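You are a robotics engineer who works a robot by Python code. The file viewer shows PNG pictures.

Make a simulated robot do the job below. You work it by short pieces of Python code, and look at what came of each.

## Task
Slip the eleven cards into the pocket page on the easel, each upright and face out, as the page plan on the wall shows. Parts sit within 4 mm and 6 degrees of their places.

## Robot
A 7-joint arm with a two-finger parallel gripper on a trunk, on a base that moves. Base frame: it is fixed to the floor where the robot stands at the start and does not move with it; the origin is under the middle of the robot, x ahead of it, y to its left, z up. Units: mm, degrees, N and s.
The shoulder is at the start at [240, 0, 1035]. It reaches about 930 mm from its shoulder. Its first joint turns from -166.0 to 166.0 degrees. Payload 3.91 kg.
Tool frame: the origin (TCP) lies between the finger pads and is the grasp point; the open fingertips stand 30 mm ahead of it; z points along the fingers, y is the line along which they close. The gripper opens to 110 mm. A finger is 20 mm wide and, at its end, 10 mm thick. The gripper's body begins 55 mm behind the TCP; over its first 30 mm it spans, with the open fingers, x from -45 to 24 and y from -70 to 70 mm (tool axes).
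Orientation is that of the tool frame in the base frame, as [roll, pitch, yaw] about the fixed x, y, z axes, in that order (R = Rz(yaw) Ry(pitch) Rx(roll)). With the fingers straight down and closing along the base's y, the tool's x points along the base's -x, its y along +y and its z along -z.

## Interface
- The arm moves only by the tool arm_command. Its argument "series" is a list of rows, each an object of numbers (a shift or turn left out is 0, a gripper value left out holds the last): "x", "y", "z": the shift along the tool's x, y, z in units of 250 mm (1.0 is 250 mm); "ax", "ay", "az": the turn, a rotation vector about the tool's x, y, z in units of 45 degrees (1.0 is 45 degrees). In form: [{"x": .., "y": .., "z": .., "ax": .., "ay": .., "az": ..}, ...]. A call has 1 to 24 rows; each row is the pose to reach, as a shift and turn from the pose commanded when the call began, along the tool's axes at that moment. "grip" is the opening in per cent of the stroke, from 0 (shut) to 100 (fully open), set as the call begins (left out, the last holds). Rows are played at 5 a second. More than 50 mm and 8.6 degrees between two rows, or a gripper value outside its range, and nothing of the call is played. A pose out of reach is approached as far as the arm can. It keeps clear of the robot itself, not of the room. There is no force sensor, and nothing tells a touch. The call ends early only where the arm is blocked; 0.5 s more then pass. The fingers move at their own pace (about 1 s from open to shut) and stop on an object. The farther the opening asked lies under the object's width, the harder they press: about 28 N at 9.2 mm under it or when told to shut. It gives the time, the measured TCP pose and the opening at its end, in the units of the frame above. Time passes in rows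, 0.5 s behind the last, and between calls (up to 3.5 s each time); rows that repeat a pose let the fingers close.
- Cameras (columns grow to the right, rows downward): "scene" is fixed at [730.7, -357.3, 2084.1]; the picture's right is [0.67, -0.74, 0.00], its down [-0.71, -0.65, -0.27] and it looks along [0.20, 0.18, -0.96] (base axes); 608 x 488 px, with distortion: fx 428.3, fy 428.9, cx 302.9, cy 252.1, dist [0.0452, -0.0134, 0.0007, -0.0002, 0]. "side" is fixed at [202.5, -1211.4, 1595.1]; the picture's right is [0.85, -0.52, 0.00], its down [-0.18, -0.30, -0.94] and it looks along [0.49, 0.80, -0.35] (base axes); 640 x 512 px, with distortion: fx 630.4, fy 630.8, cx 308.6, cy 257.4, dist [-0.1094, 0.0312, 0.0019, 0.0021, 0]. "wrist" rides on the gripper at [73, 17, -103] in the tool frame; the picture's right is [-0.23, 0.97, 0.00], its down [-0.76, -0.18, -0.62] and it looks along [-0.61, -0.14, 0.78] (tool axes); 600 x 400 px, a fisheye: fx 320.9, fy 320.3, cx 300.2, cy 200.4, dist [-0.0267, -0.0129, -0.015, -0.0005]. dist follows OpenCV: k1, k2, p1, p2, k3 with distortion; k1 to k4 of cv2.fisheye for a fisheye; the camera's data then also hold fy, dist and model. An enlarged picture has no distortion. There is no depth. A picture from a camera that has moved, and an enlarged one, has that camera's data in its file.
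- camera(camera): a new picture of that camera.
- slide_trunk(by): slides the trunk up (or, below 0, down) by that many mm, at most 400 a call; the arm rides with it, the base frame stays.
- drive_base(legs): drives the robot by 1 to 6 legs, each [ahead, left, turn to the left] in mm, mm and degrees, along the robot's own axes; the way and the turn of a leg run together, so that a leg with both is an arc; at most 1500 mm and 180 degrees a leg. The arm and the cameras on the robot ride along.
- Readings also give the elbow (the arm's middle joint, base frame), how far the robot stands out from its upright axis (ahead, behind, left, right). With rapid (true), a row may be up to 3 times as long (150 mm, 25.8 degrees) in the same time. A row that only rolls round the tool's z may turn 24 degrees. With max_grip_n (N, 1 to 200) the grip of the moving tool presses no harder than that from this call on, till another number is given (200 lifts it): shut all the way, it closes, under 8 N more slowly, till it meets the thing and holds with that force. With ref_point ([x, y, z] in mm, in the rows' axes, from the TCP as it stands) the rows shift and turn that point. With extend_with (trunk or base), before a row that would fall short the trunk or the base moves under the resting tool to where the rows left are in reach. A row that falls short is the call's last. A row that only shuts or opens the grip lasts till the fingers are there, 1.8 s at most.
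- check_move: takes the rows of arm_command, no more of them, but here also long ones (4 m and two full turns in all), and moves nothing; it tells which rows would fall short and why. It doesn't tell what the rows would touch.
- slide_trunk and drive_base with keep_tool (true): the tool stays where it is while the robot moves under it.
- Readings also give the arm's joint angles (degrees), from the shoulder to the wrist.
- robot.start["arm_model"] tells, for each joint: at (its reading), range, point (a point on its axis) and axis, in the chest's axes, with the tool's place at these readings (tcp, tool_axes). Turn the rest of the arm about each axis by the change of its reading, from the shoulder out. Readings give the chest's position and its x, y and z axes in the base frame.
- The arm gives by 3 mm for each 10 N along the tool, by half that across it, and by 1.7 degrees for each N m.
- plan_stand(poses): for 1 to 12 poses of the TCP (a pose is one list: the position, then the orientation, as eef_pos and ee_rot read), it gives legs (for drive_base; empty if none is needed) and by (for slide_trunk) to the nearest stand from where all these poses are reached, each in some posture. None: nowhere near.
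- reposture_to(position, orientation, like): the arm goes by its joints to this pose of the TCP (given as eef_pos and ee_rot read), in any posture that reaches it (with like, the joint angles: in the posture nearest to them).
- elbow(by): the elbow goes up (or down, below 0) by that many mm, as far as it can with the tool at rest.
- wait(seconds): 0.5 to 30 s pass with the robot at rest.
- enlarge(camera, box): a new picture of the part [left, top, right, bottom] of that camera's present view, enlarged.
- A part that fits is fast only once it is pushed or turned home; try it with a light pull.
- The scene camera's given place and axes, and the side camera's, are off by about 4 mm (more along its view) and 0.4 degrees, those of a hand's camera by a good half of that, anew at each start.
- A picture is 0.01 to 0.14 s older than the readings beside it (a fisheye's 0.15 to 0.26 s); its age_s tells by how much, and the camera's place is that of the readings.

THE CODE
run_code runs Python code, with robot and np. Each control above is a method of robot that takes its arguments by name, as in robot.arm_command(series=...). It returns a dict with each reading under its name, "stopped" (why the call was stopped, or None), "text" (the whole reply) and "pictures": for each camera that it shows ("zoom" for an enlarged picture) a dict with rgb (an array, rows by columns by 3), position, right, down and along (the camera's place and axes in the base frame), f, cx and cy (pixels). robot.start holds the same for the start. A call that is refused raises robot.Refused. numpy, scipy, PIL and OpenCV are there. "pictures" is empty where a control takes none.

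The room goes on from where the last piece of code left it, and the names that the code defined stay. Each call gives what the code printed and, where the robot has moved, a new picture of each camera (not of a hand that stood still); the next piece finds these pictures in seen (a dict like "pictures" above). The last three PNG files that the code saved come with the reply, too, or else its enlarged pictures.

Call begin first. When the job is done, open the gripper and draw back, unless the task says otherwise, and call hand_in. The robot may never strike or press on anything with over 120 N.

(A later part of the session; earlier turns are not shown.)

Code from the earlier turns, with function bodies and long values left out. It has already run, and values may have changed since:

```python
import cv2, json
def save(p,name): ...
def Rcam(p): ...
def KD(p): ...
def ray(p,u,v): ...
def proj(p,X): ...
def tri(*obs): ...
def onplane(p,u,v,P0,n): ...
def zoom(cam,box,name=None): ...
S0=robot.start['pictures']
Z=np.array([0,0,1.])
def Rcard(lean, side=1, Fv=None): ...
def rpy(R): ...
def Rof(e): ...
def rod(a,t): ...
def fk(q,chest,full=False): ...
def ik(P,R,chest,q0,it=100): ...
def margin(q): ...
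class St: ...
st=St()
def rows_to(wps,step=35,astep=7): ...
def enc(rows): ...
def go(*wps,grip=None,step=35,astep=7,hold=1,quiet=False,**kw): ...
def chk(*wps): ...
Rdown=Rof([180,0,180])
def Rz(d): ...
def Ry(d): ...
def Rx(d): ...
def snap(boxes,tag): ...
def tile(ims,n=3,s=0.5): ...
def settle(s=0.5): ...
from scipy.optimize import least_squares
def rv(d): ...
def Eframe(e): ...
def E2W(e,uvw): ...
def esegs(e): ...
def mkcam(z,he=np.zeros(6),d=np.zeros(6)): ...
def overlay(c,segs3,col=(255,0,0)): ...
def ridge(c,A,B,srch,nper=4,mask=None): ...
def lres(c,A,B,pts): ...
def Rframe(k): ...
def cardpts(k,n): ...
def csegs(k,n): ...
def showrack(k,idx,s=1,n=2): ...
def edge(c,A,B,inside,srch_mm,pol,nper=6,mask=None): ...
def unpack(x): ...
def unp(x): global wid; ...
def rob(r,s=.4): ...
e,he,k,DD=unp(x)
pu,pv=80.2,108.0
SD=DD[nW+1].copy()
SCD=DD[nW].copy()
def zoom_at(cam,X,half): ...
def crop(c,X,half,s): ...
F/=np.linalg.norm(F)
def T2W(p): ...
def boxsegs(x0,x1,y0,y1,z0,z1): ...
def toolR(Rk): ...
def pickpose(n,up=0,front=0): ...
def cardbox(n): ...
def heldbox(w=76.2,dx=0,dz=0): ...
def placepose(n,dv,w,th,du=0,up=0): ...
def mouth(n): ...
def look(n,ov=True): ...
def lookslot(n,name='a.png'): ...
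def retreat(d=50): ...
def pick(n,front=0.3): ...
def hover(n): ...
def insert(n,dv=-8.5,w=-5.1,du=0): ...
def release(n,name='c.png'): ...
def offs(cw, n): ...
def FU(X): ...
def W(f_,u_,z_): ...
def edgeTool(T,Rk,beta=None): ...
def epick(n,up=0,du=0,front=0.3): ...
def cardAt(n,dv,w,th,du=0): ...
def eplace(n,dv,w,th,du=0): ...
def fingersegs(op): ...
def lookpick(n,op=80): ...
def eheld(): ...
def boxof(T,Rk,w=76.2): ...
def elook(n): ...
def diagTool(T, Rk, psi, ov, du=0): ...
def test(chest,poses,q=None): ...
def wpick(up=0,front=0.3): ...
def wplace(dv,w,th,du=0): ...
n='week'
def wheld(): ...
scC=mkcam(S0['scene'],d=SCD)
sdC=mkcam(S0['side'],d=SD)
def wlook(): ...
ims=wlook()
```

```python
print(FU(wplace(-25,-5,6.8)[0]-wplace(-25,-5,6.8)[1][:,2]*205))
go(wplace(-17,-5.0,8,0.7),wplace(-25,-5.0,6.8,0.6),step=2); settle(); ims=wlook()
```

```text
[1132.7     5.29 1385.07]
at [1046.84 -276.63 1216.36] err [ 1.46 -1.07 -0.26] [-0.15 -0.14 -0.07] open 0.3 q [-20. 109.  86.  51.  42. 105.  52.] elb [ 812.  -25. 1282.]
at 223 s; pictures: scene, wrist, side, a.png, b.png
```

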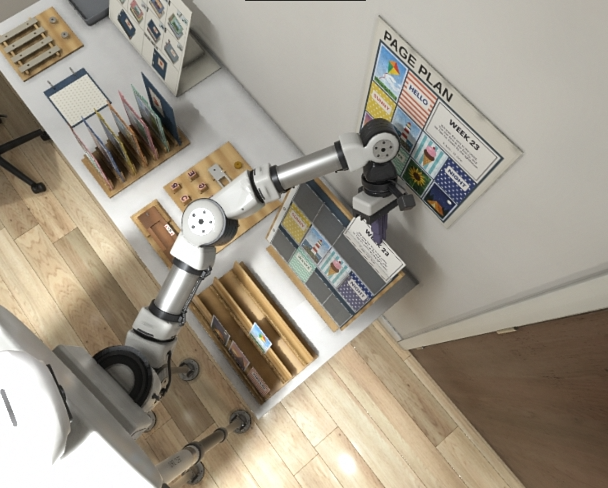

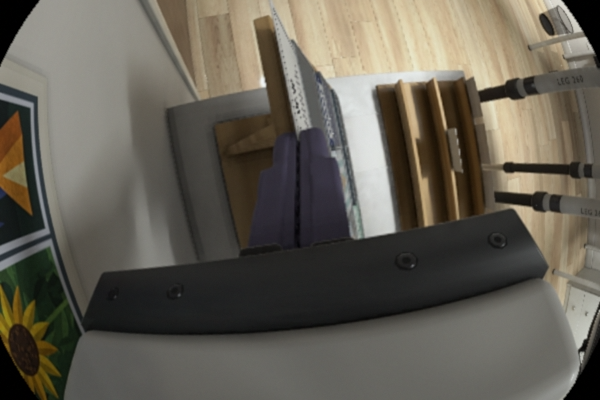

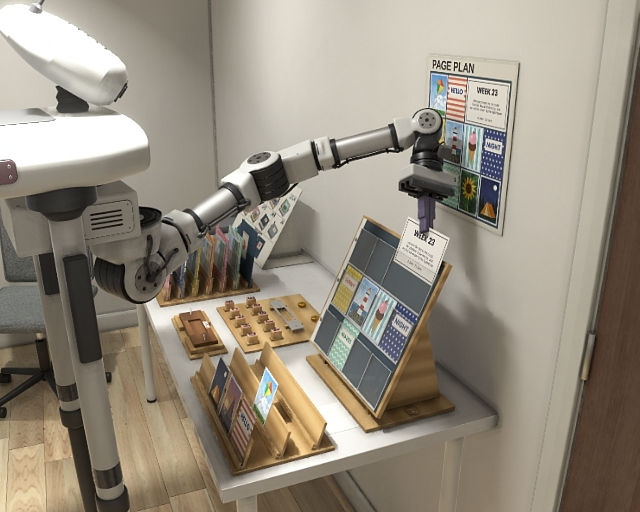

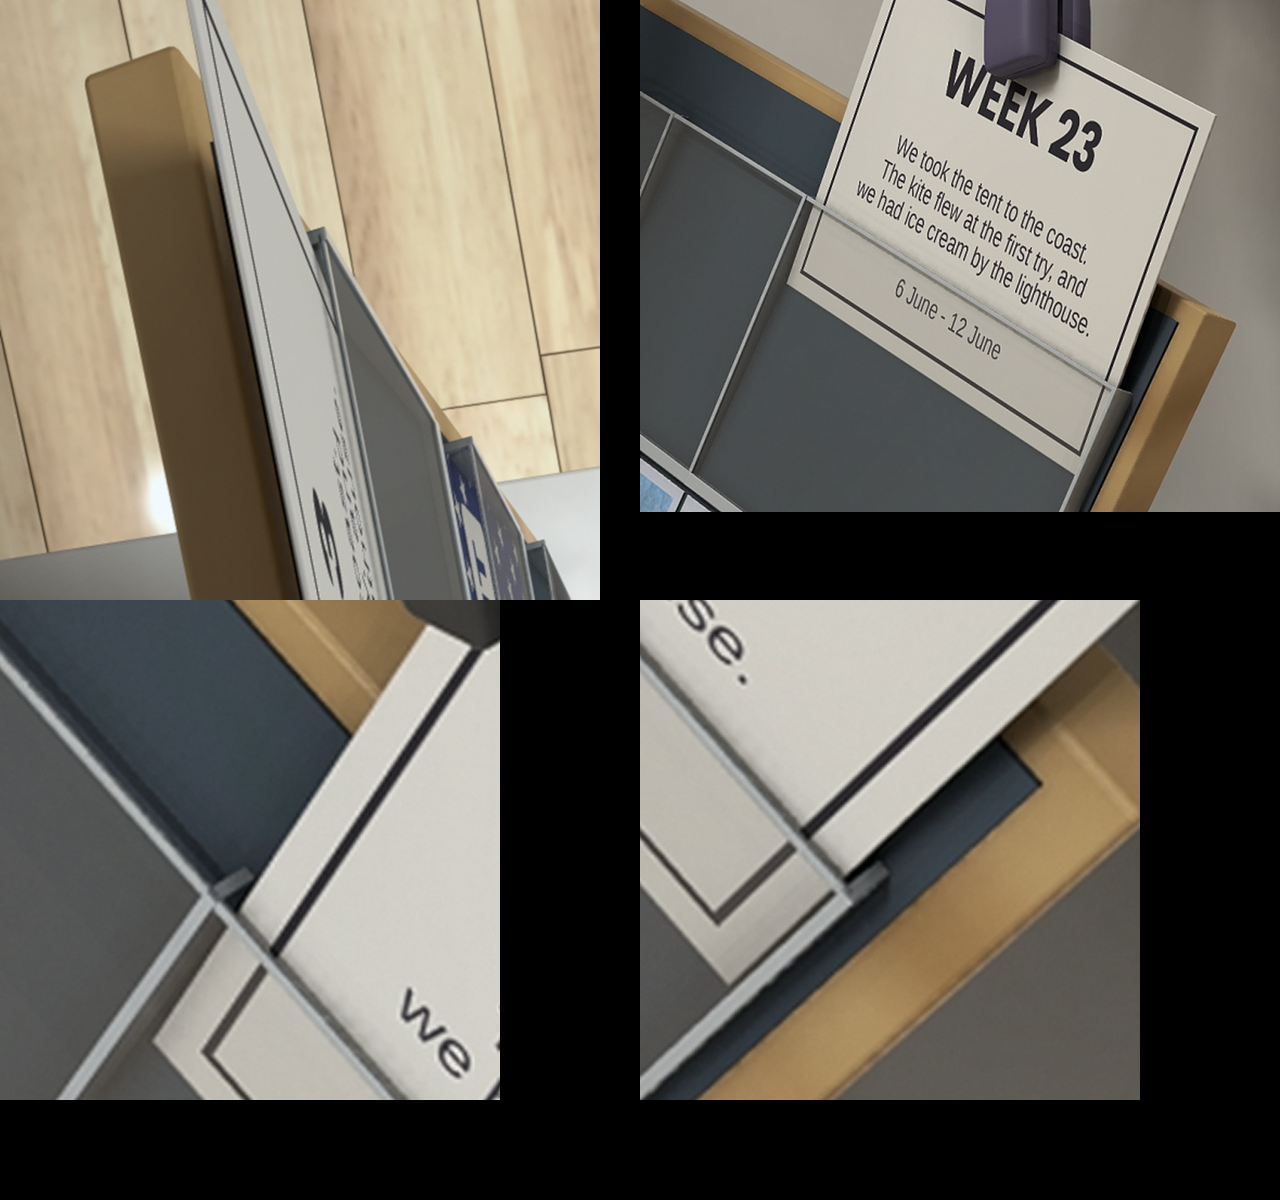

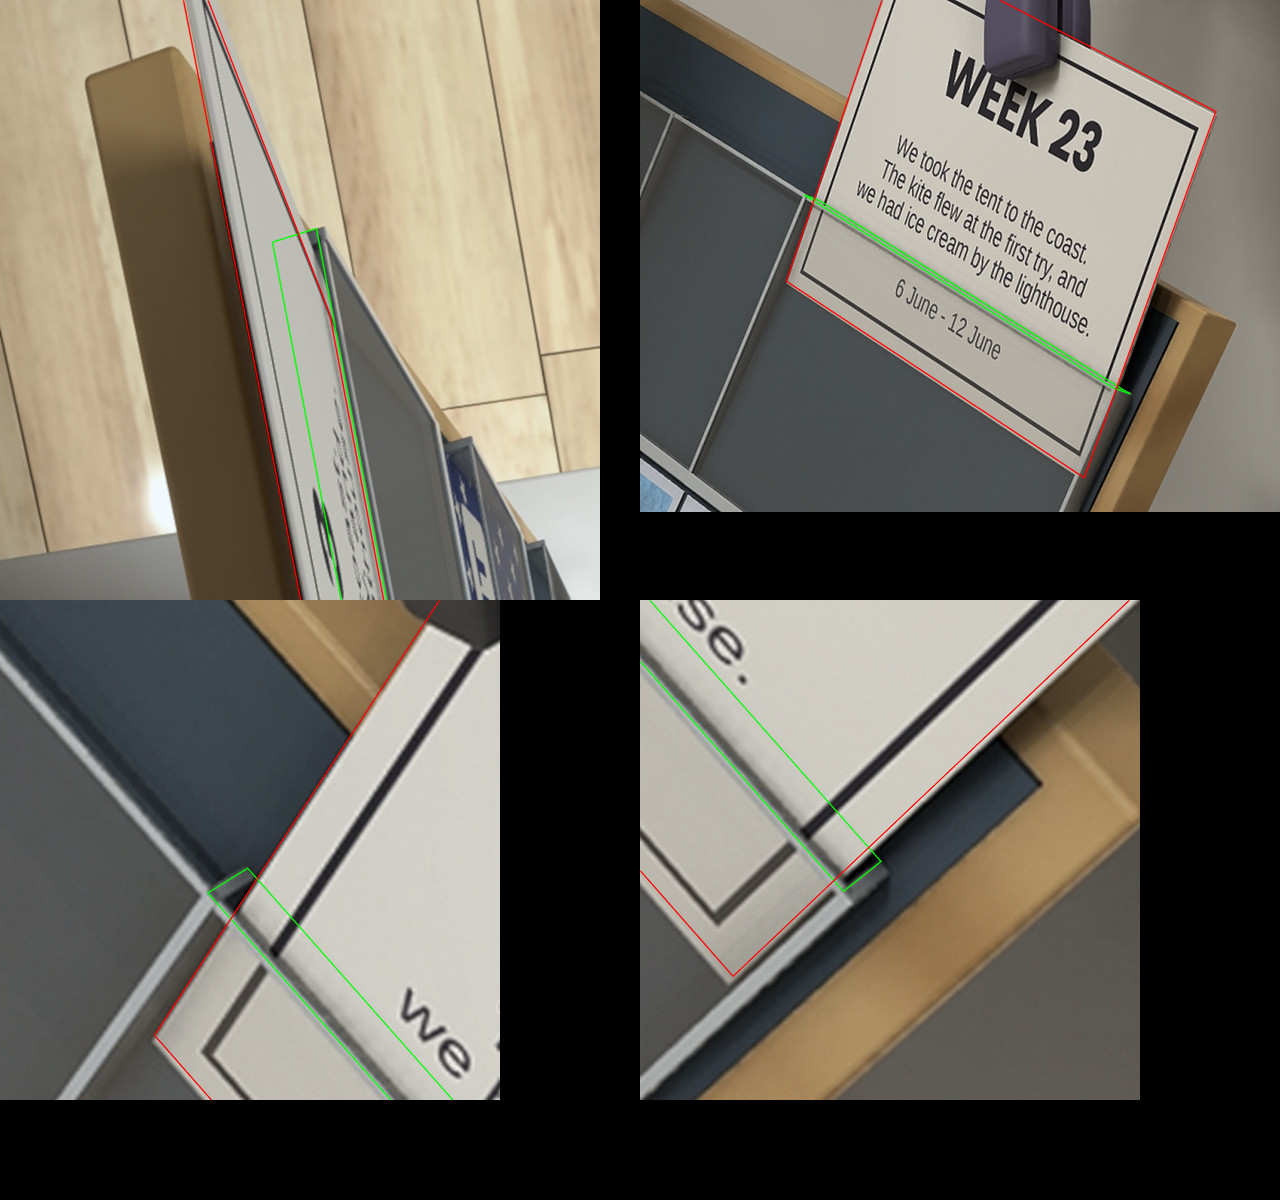

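```python
go(grip=11,hold=4); settle(1); c=lookslot('week')
```

```text
at [1046.84 -276.63 1216.36] err [ 1.66 -0.87 -0.36] [0.05 0.04 0.03] open 12.1 q [-20. 109.  86.  51.  42. 105.  52.] elb [ 814.  -27. 1282.]
at 226 s; pictures: scene, wrist, side, a.png
```

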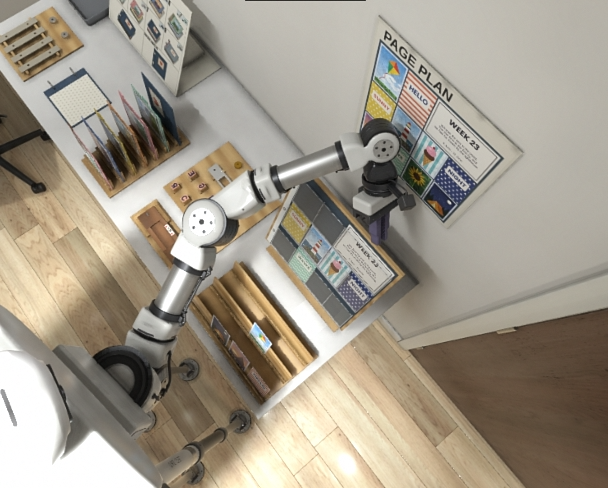

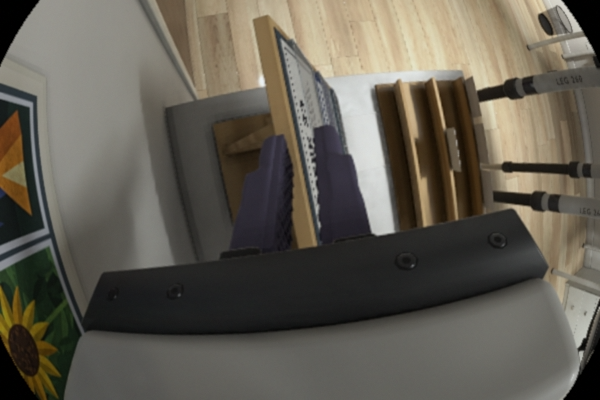

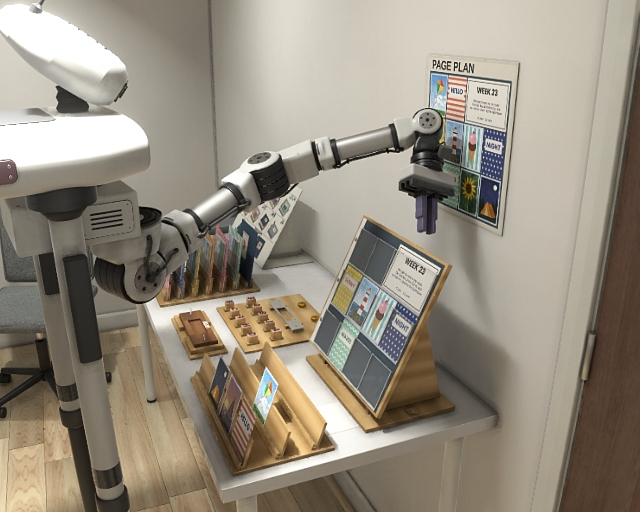

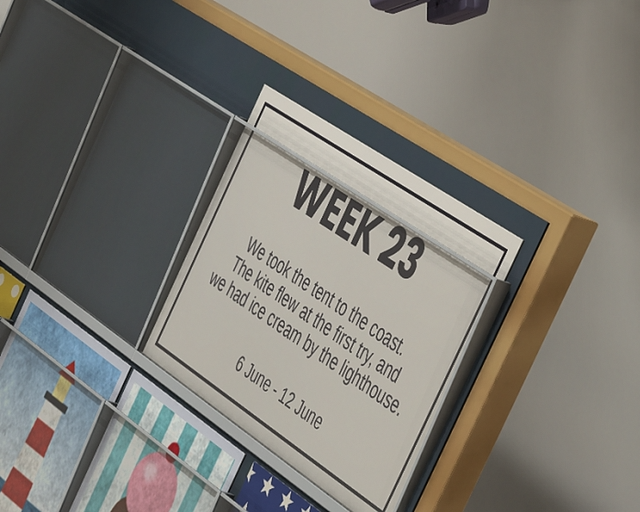

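```python
print('chair foot',onplane(scC,40,188,[0,0,20],Z))
go((st.P-F*90,st.R),step=20,quiet=True)
Pm,Rm=epick('kite',200); Pm=np.array([830,-190,1170.])
chk((Pm,Rm)); go((Pm,Rm),grip=72.7,step=25,astep=6); settle()
print('mean offset so far',np.mean([l[2] for l in st.log],0),np.mean([l[3] for l in st.log],0),np.std([l[2] for l in st.log],0))
b0=st.last
r=robot.drive_base(legs=[[-3,203,0]]); print(r['text'])
```

```text
chair foot [ 490.09 1286.25   20.  ]
every row is in reach
at [ 830. -190. 1170.] err [ 0.4 -0.1 -0.6] [-0.    0.28 -0.12] open 80.0 q [-50. 107.  66. 118.  58. 105. 114.] elb [ 723.  133. 1282.]
mean offset so far [ 1.42 -0.51  0.19] [-0.05 -0.01 -0.  ] [0.73 0.77 0.72]
clock: 233.8
eef_pos: [828.0, 14.4, 1169.0]
ee_rot: [180.0, -5.3, 171.0]
opening: 80.0
joint angles: [-50.1, 106.8, 65.8, 117.4, 58.4, 104.6, 114.2]
elbow: [718.9, 338.6, 1282.4]
trunk travel left (down, up): [-678.0, 4.0]
robot x, y, heading: [230.6, 93.8, 0.1]
stands out: [658.0, 340.0, 340.0, 340.0]
chest position: [375.8, 95.4, 1162.9]
chest axes: [[1.0, 0.0036, -0.0001], [-0.0036, 1.0, 0.0007], [0.0001, -0.0007, 1.0]]
at 234 s; pictures: scene, wrist, side
```

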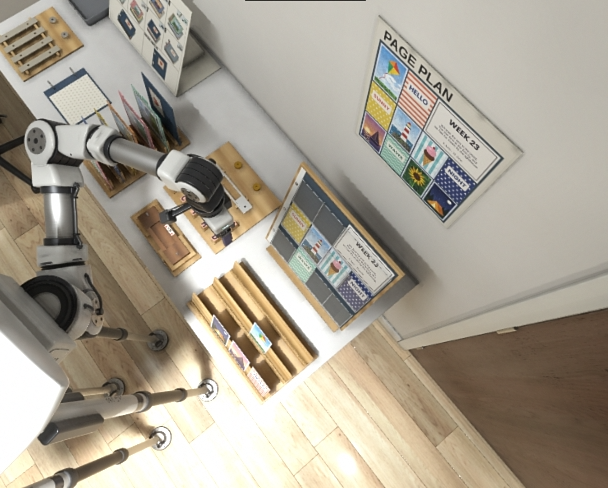

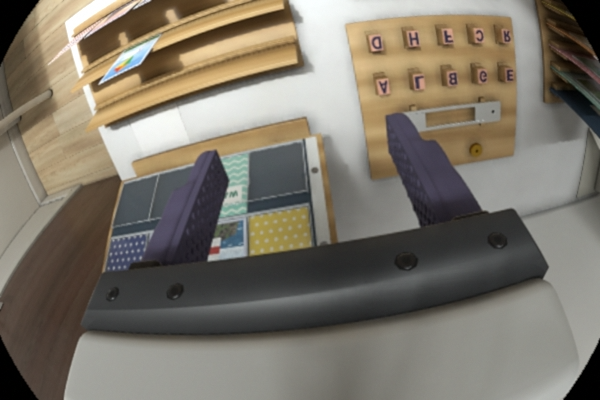

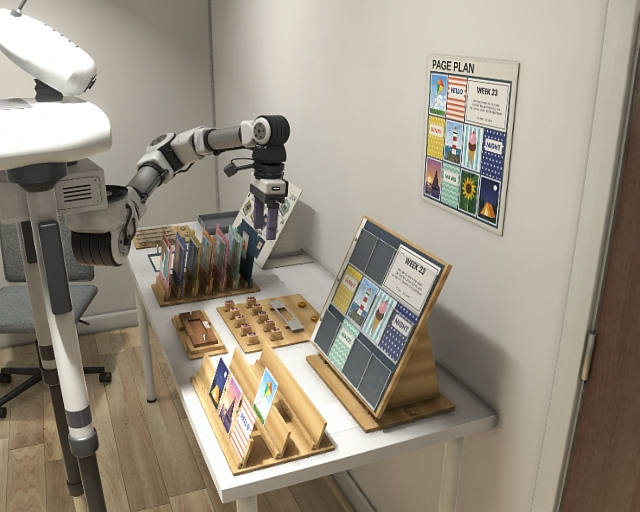

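```python
OFFM=np.mean([l[2] for l in st.log],0); OFFRM=np.mean([l[3] for l in st.log],0)
def resync(r=None):
    r=r or settle(); st.P=np.array(r['eef_pos'])-OFFM; st.R=rv(-OFFRM)@Rof(r['ee_rot']); st.n0=len(st.log)
def reanchor():
    ls=st.log[st.n0:]; dP=np.mean([l[2] for l in ls],0)-OFFM; dR=np.mean([l[3] for l in ls],0)-OFFRM
    st.P=st.P+dP; st.R=rv(dR)@st.R; st.n0=len(st.log); print('reanchor',len(ls),dP,dR)
def vfit():
    z=zoom('wrist',[150,0,470,260]); z.update(cam='wrist',Pc=st.P.copy(),Rc=st.R.copy()); d=np.zeros(6)
    gm2=np.ones((600,600),np.uint8); cv2.fillPoly(gm2,[np.array([(0,440),(110,340),(200,340),(200,400),(150,530),(420,490),(380,370),(380,290),(470,290),(600,400),(600,600),(0,600)])],0)
    for srch in (7,5):
        c=mkcam(z,he,d); ob=[(E2W(e,a),E2W(e,b),np.array(ridge(c,E2W(e,a),E2W(e,b),srch,mask=gm2))) for a,b,k_ in esegs(e) if k_!='bot']
        ob=[o for o in ob if len(o[2])]
        s2=least_squares(lambda d:np.concatenate([rob(lres(mkcam(z,he,d),*o)) for o in ob]+[d/[2,2,2,.15,.15,.15]]),d); d=s2.x
    print('vfit',d,len(s2.fun),np.median(np.abs(s2.fun)).round(2)); return d
resync()
Rv=Rz(-9)@Ry(-15)@Rdown
for P in [(830,-60,1170),(850,-120,1180),(870,-150,1200),(880,-170,1180),(860,-190,1160),(840,-170,1150),(850,-150,1170),(870,-170,1170)]:
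    go((P,Rv),quiet=True,step=30)
reanchor()
for P in [(870,-170,1170),(880,-130,1200),(860,-200,1140)]:
    go((P,Rv)); settle(); vfit()
```

```text
reanchor 8 [-1.53  0.02  1.03] [-0.09 -0.14  0.06]
at [ 870. -170. 1170.] err [ 1.2 -0.1 -0.3] [-0.22 -0.17  0.15] open 80.0 q [-23. 113.  74. 109.  78.  94. 100.] elb [ 791.  197. 1311.]
vfit [ 0.61 -0.41  0.85 -0.04 -0.02  0.01] 34 0.02
at [ 880. -130. 1200.] err [ 2.6 -0.9  1. ] [ 0.13  0.18 -0.07] open 80.0 q [-29. 114.  70. 108.  75.  97. 105.] elb [ 777.  227. 1319.]
vfit [ 0.58  0.24  0.97  0.09 -0.02 -0.09] 45 0.06
at [ 860. -200. 1140.] err [2.4 0.5 0.2] [0.13 0.18 0.03] open 80.0 q [-18. 112.  78. 109.  80.  92.  96.] elb [ 799.  170. 1307.]
vfit [ 0.6   0.03 -0.27  0.07  0.   -0.1 ] 38 0.07
at 246 s; pictures: scene, wrist, side, 389_zoom.png, 392_zoom.png, 395_zoom.png
```

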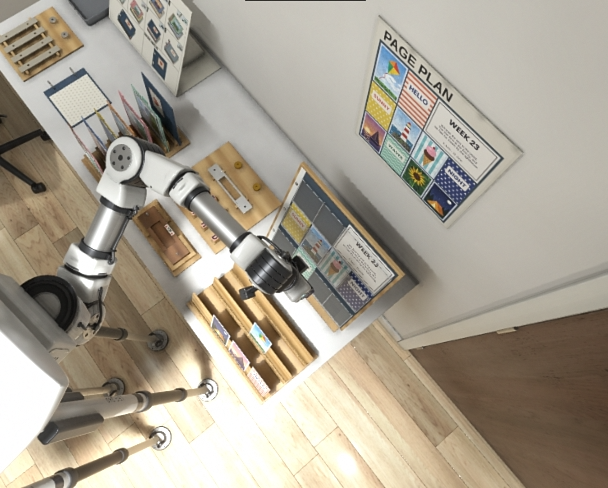

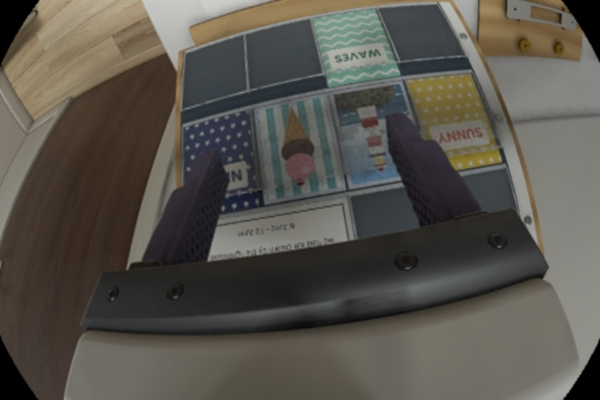

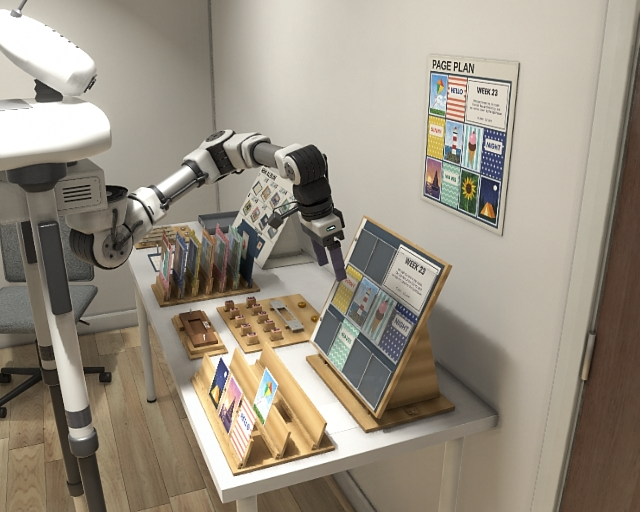

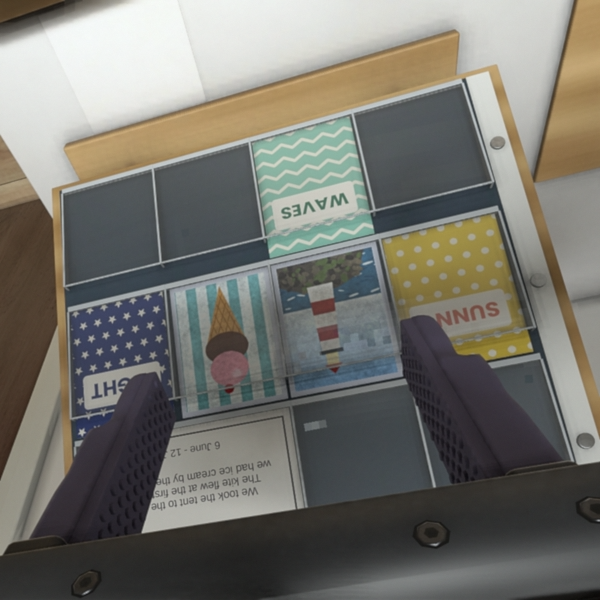

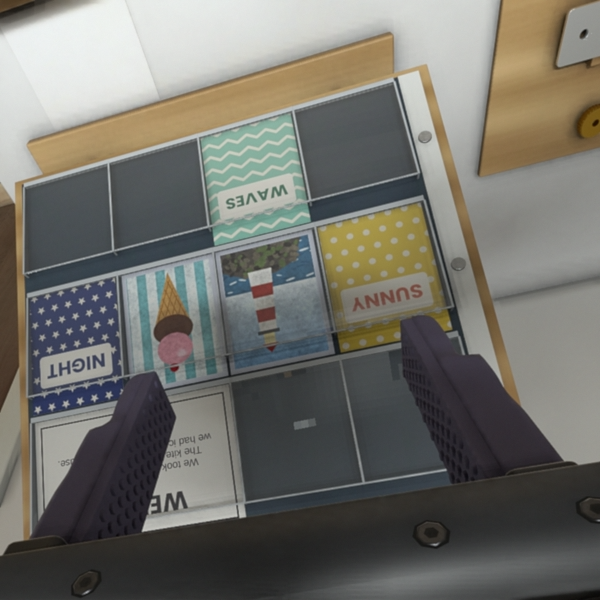

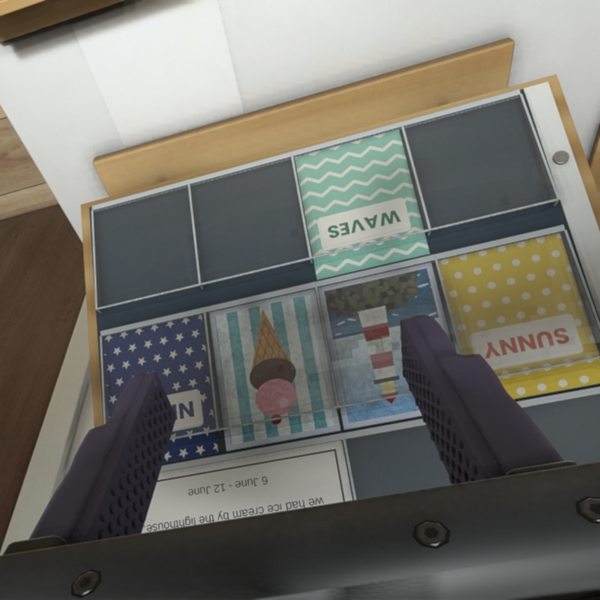

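```python
st.P=st.P+np.array([.6,0,.4])
def need(*ps):
    s_=robot.check_move(series=enc(list(ps)))['text']
    if 'every row is in reach' not in s_: print(s_); raise RuntimeError('reach')
def egrab(n,du=0):
    go(epick(n,25,du=du),step=4,quiet=True); go(epick(n,0,du=du),step=5); settle()
    r=go(grip=66,max_grip_n=6,hold=6,quiet=True); r=settle(); print('grip',r['opening'])
    if not 74.5<r['opening']<77: raise RuntimeError('grip')
    go(epick(n,20,du=du),step=5,quiet=True); go(epick(n,135,du=du),step=20,quiet=True)
def ehover(n,th=10):
    need(eplace(n,20,45,th+2),eplace(n,5,-5,th),eplace(n,-22,-5,8))
    go(eplace(n,20,45,th+2),step=20,astep=4,quiet=True); go(eplace(n,8,5,th),step=8,quiet=True); go(eplace(n,5,-3.5,th),step=2.5); r=settle(); print(r['opening']); return elook(n)
def einsert(n,du=0,w=-4.7,th=10,th2=8.5,dv=-20):
    go(eplace(n,3,w+.1,th,du),eplace(n,-8,w,th,du),step=2.5,quiet=True); go(eplace(n,dv,w,th2,du),step=2.5); r=settle(); print(r['opening']); return elook(n)
def erelease(n):
    go(grip=77,hold=4,quiet=True); settle(1); return lookslot(n,'c.png')
n='kite'
need(epick(n,120),epick(n),epick(n,135),eplace(n,20,45,12),eplace(n,5,-5,10),eplace(n,-22,-5,8))
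go(epick(n,120),grip=77,step=25,astep=6); go(epick(n,33),step=20); settle(); cw,c=lookpick(n)
```

```text
at [ 750.64 -207.48 1030.29] err [ 2.76 -1.62  0.61] [-0.05 -0.01 -0.12] open 85.0 q [-14. 102.  86. 118.  72.  88.  85.] elb [ 825.  145. 1237.]
at [ 721.21 -202.85  948.55] err [ 1.59 -0.75 -0.35] [ 0.05 -0.03 -0.23] open 85.0 q [-12.  97.  95. 124.  82.  81.  79.] elb [ 831.  139. 1204.]
at 250 s; pictures: scene, wrist, side, a.png, b.png
```

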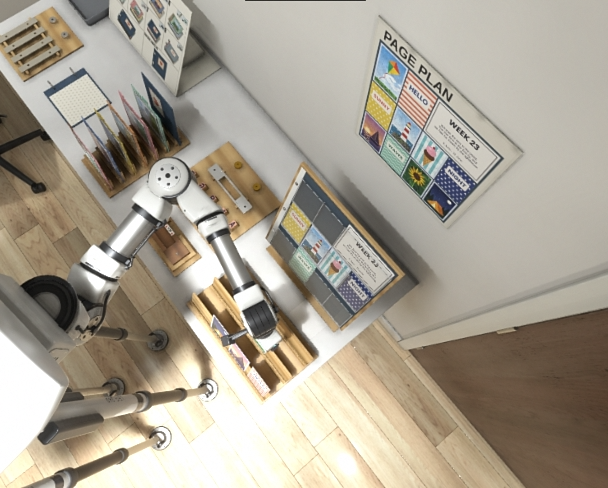

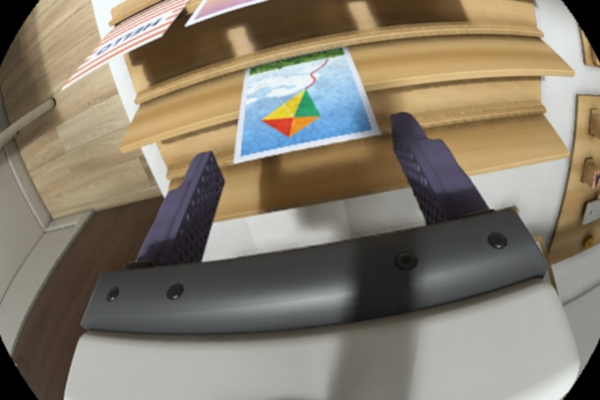

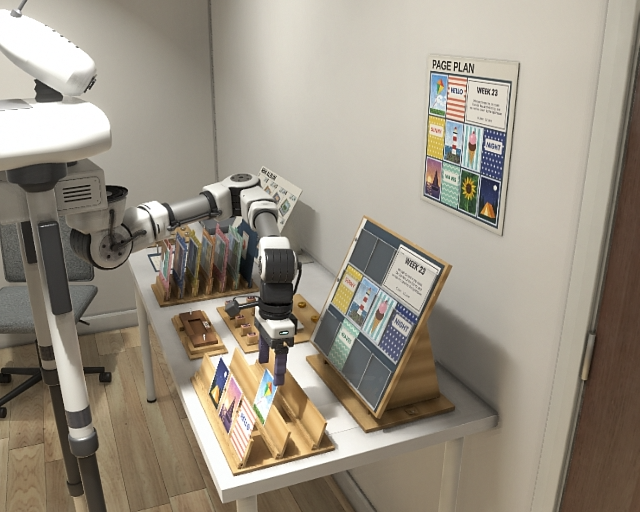

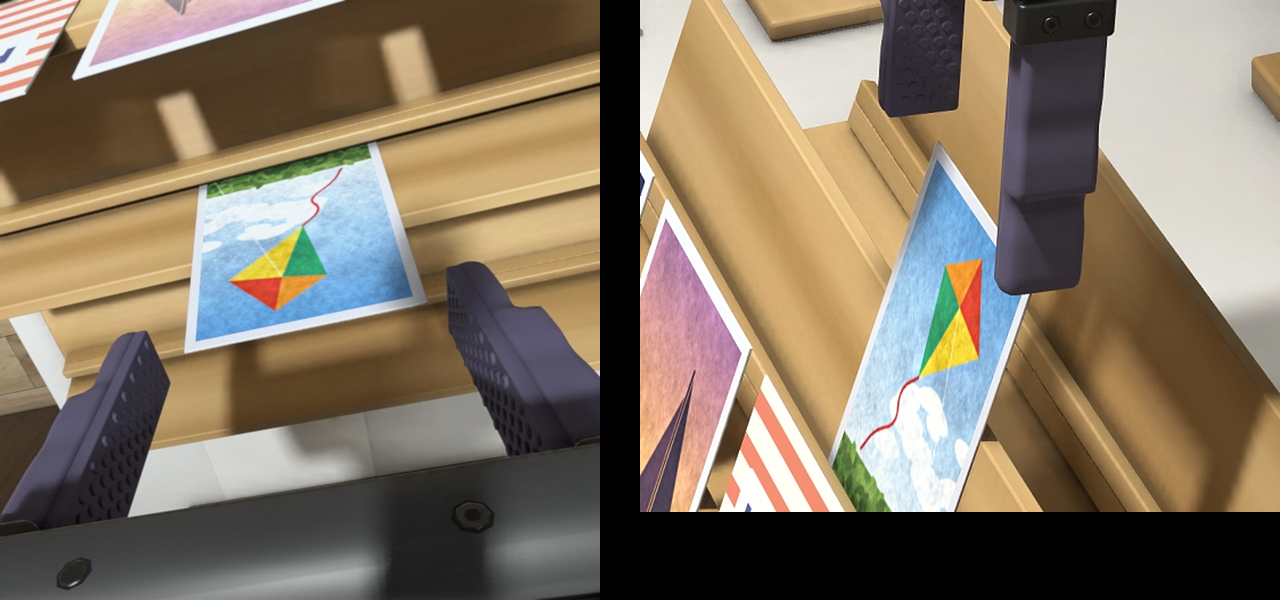

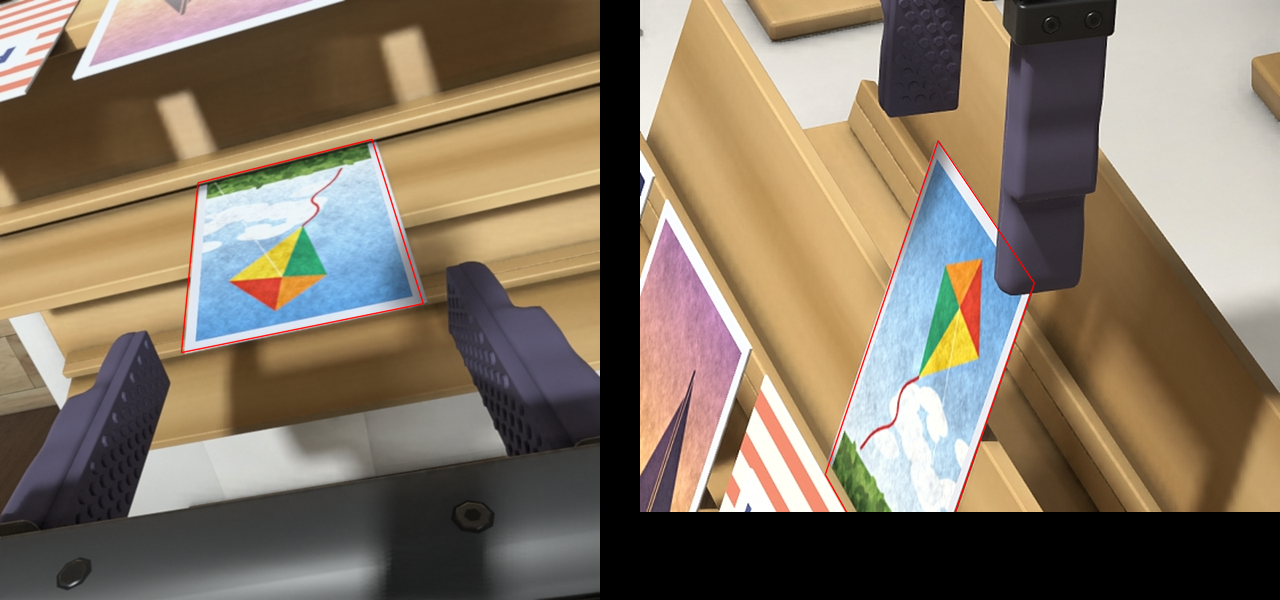

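```python
egrab(n,-0.7); cw,c=ehover(n)
```

```text
at [ 710.16 -200.41  917.54] err [-0.16  0.41  0.46] [ 0.05 -0.03 -0.03] open 85.0 q [-12.  95.  99. 125.  86.  78.  77.] elb [ 832.  137. 1186.]
grip 75.5
at [1066.44  -91.31 1238.08] err [ 2.86 -1.99  0.02] [-0.22 -0.03 -0.14] open 75.5 q [ -9. 113.  81.  50.  78. 111. 145.] elb [ 808.  116. 1302.]
75.5
at 267 s; pictures: scene, wrist, side, a.png, b.png
```

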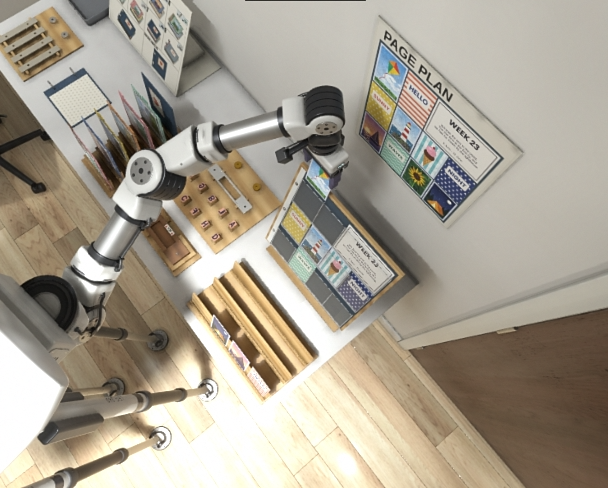

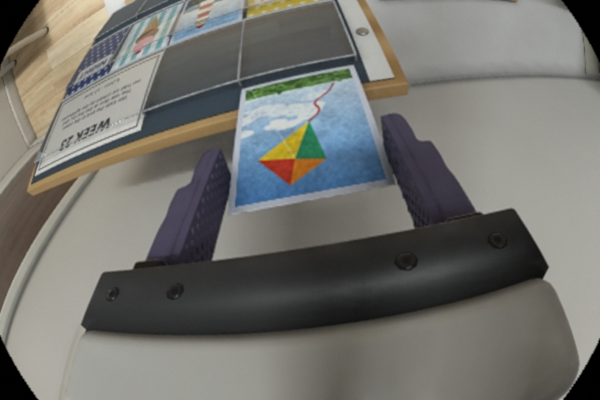

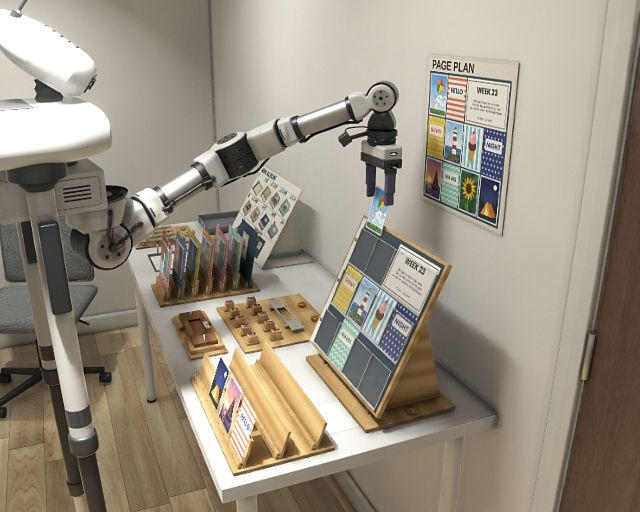

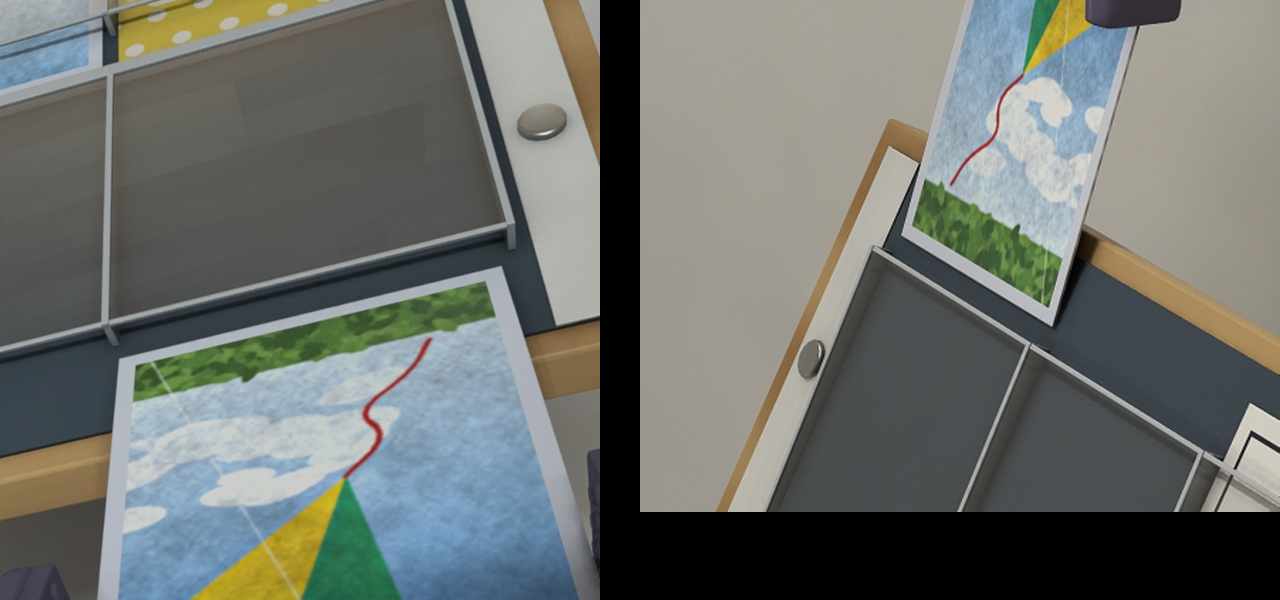

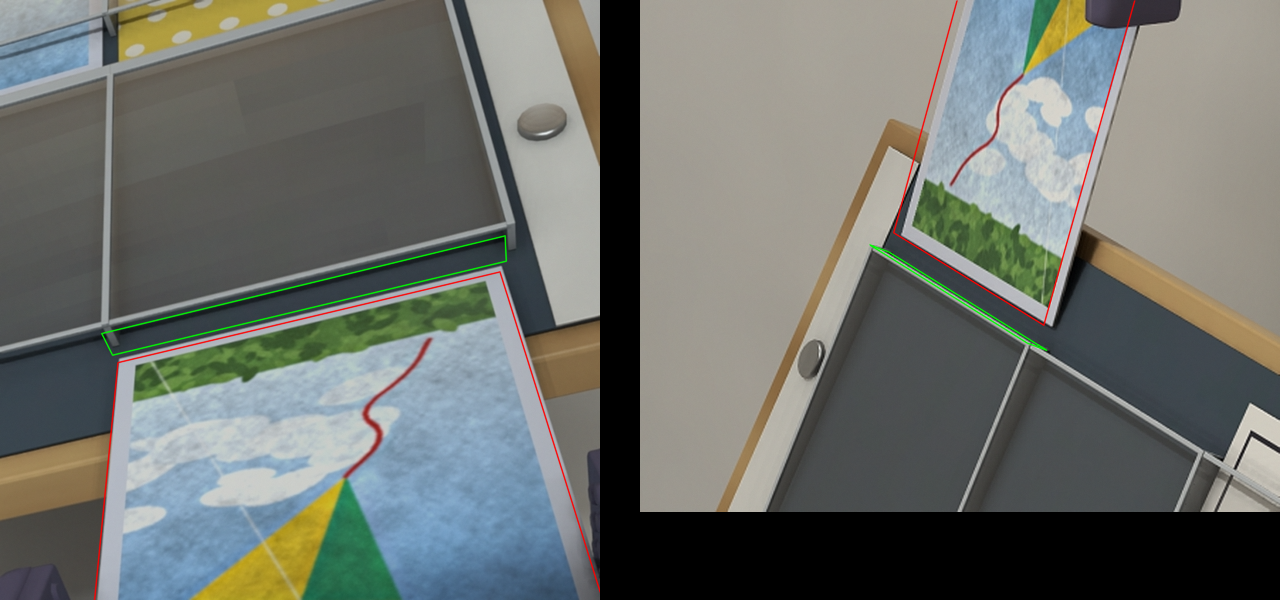

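```python
cw,c=einsert(n,du=-0.6,w=-3.7,th2=8)
```

```text
at [1059.83  -89.64 1214.76] err [ 1.17 -1.16 -0.96] [ 0.32  0.18 -0.05] open 75.5 q [-11. 111.  81.  54.  77. 111. 142.] elb [ 809.  125. 1292.]
75.5
at 270 s; pictures: scene, wrist, side, a.png, b.png
```

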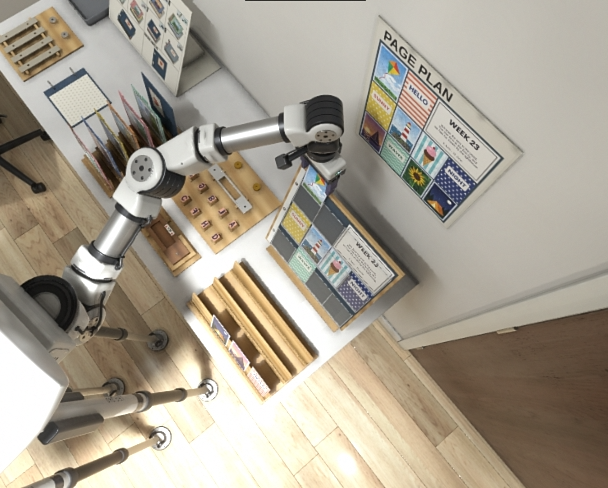

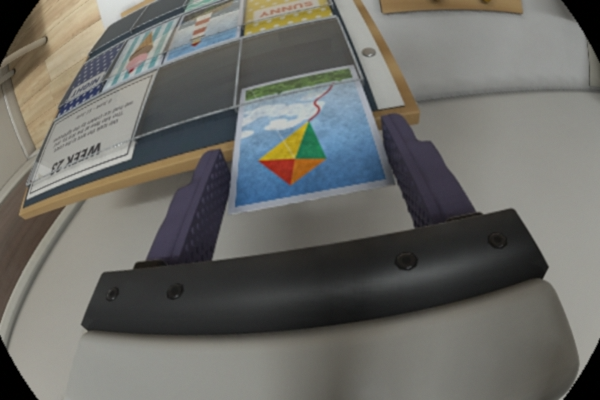

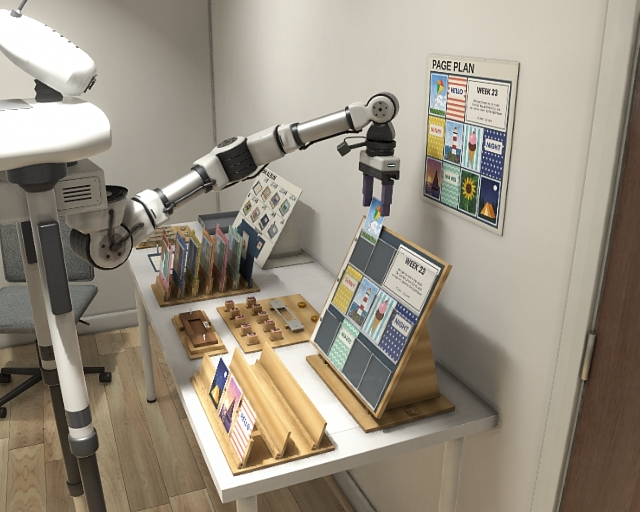

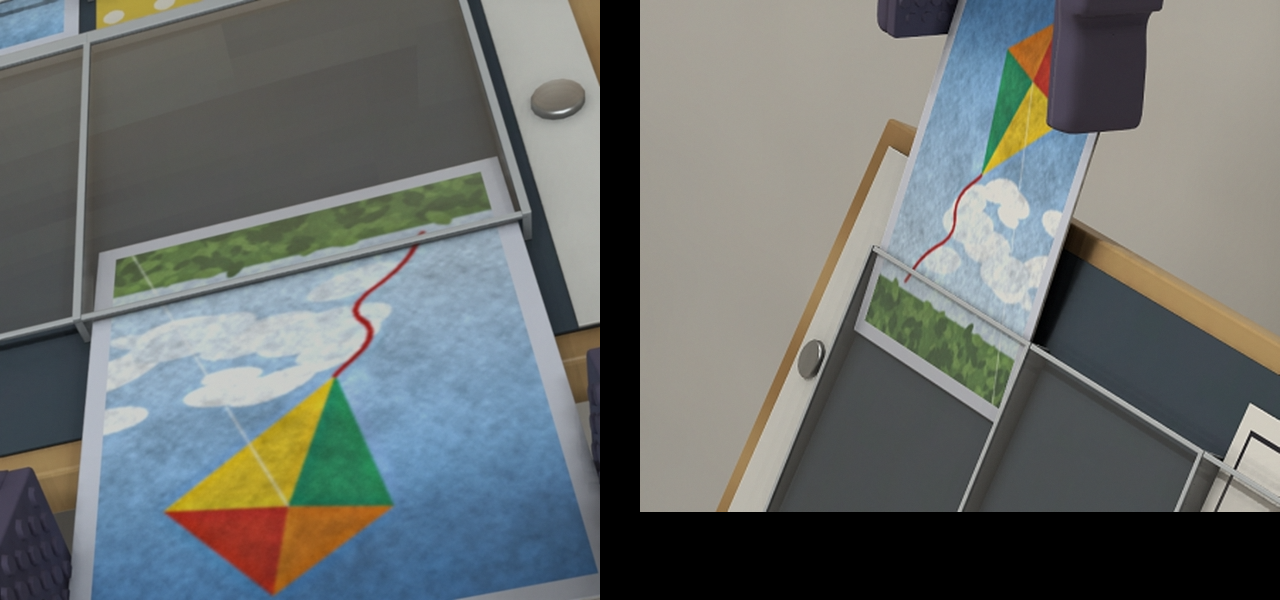

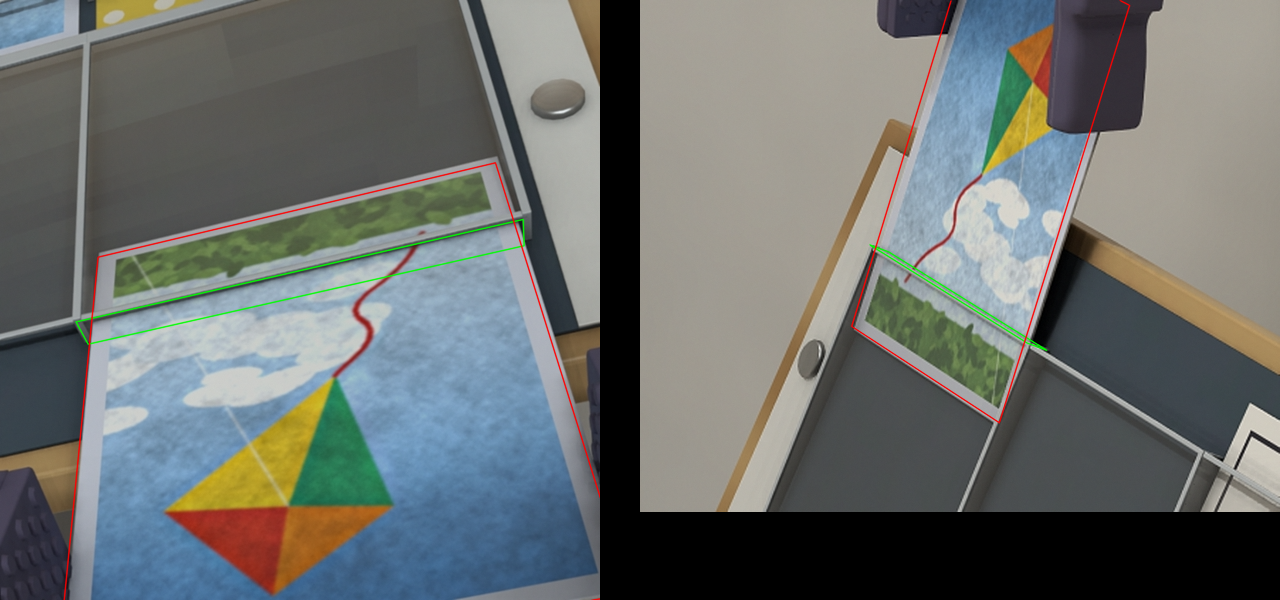

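```python
erelease(n); retreat(70)
n='hello'
need(epick(n,130),epick(n),epick(n,135),eplace(n,20,45,12),eplace(n,5,-5,10),eplace(n,-22,-5,8))
go(epick(n,130),grip=72.7,step=25,astep=6); go(epick(n,33,du=-0.6),step=20); settle(); cw,c=lookpick(n)
```

```text
at [ 665.96 -284.36 1039.77] err [-0.06 -0.54  0.73] [0.26 0.04 0.05] open 79.6 q [  3. 105.  87. 115.  70.  85.  72.] elb [ 820.   46. 1258.]
at [ 633.24 -278.61  948.63] err [ 1.06 -0.09  0.37] [ 0.26  0.04 -0.05] open 79.6 q [  6.  99.  97. 120.  81.  78.  65.] elb [ 827.   26. 1214.]
at 280 s; pictures: scene, wrist, side, c.png, a.png, b.png
```

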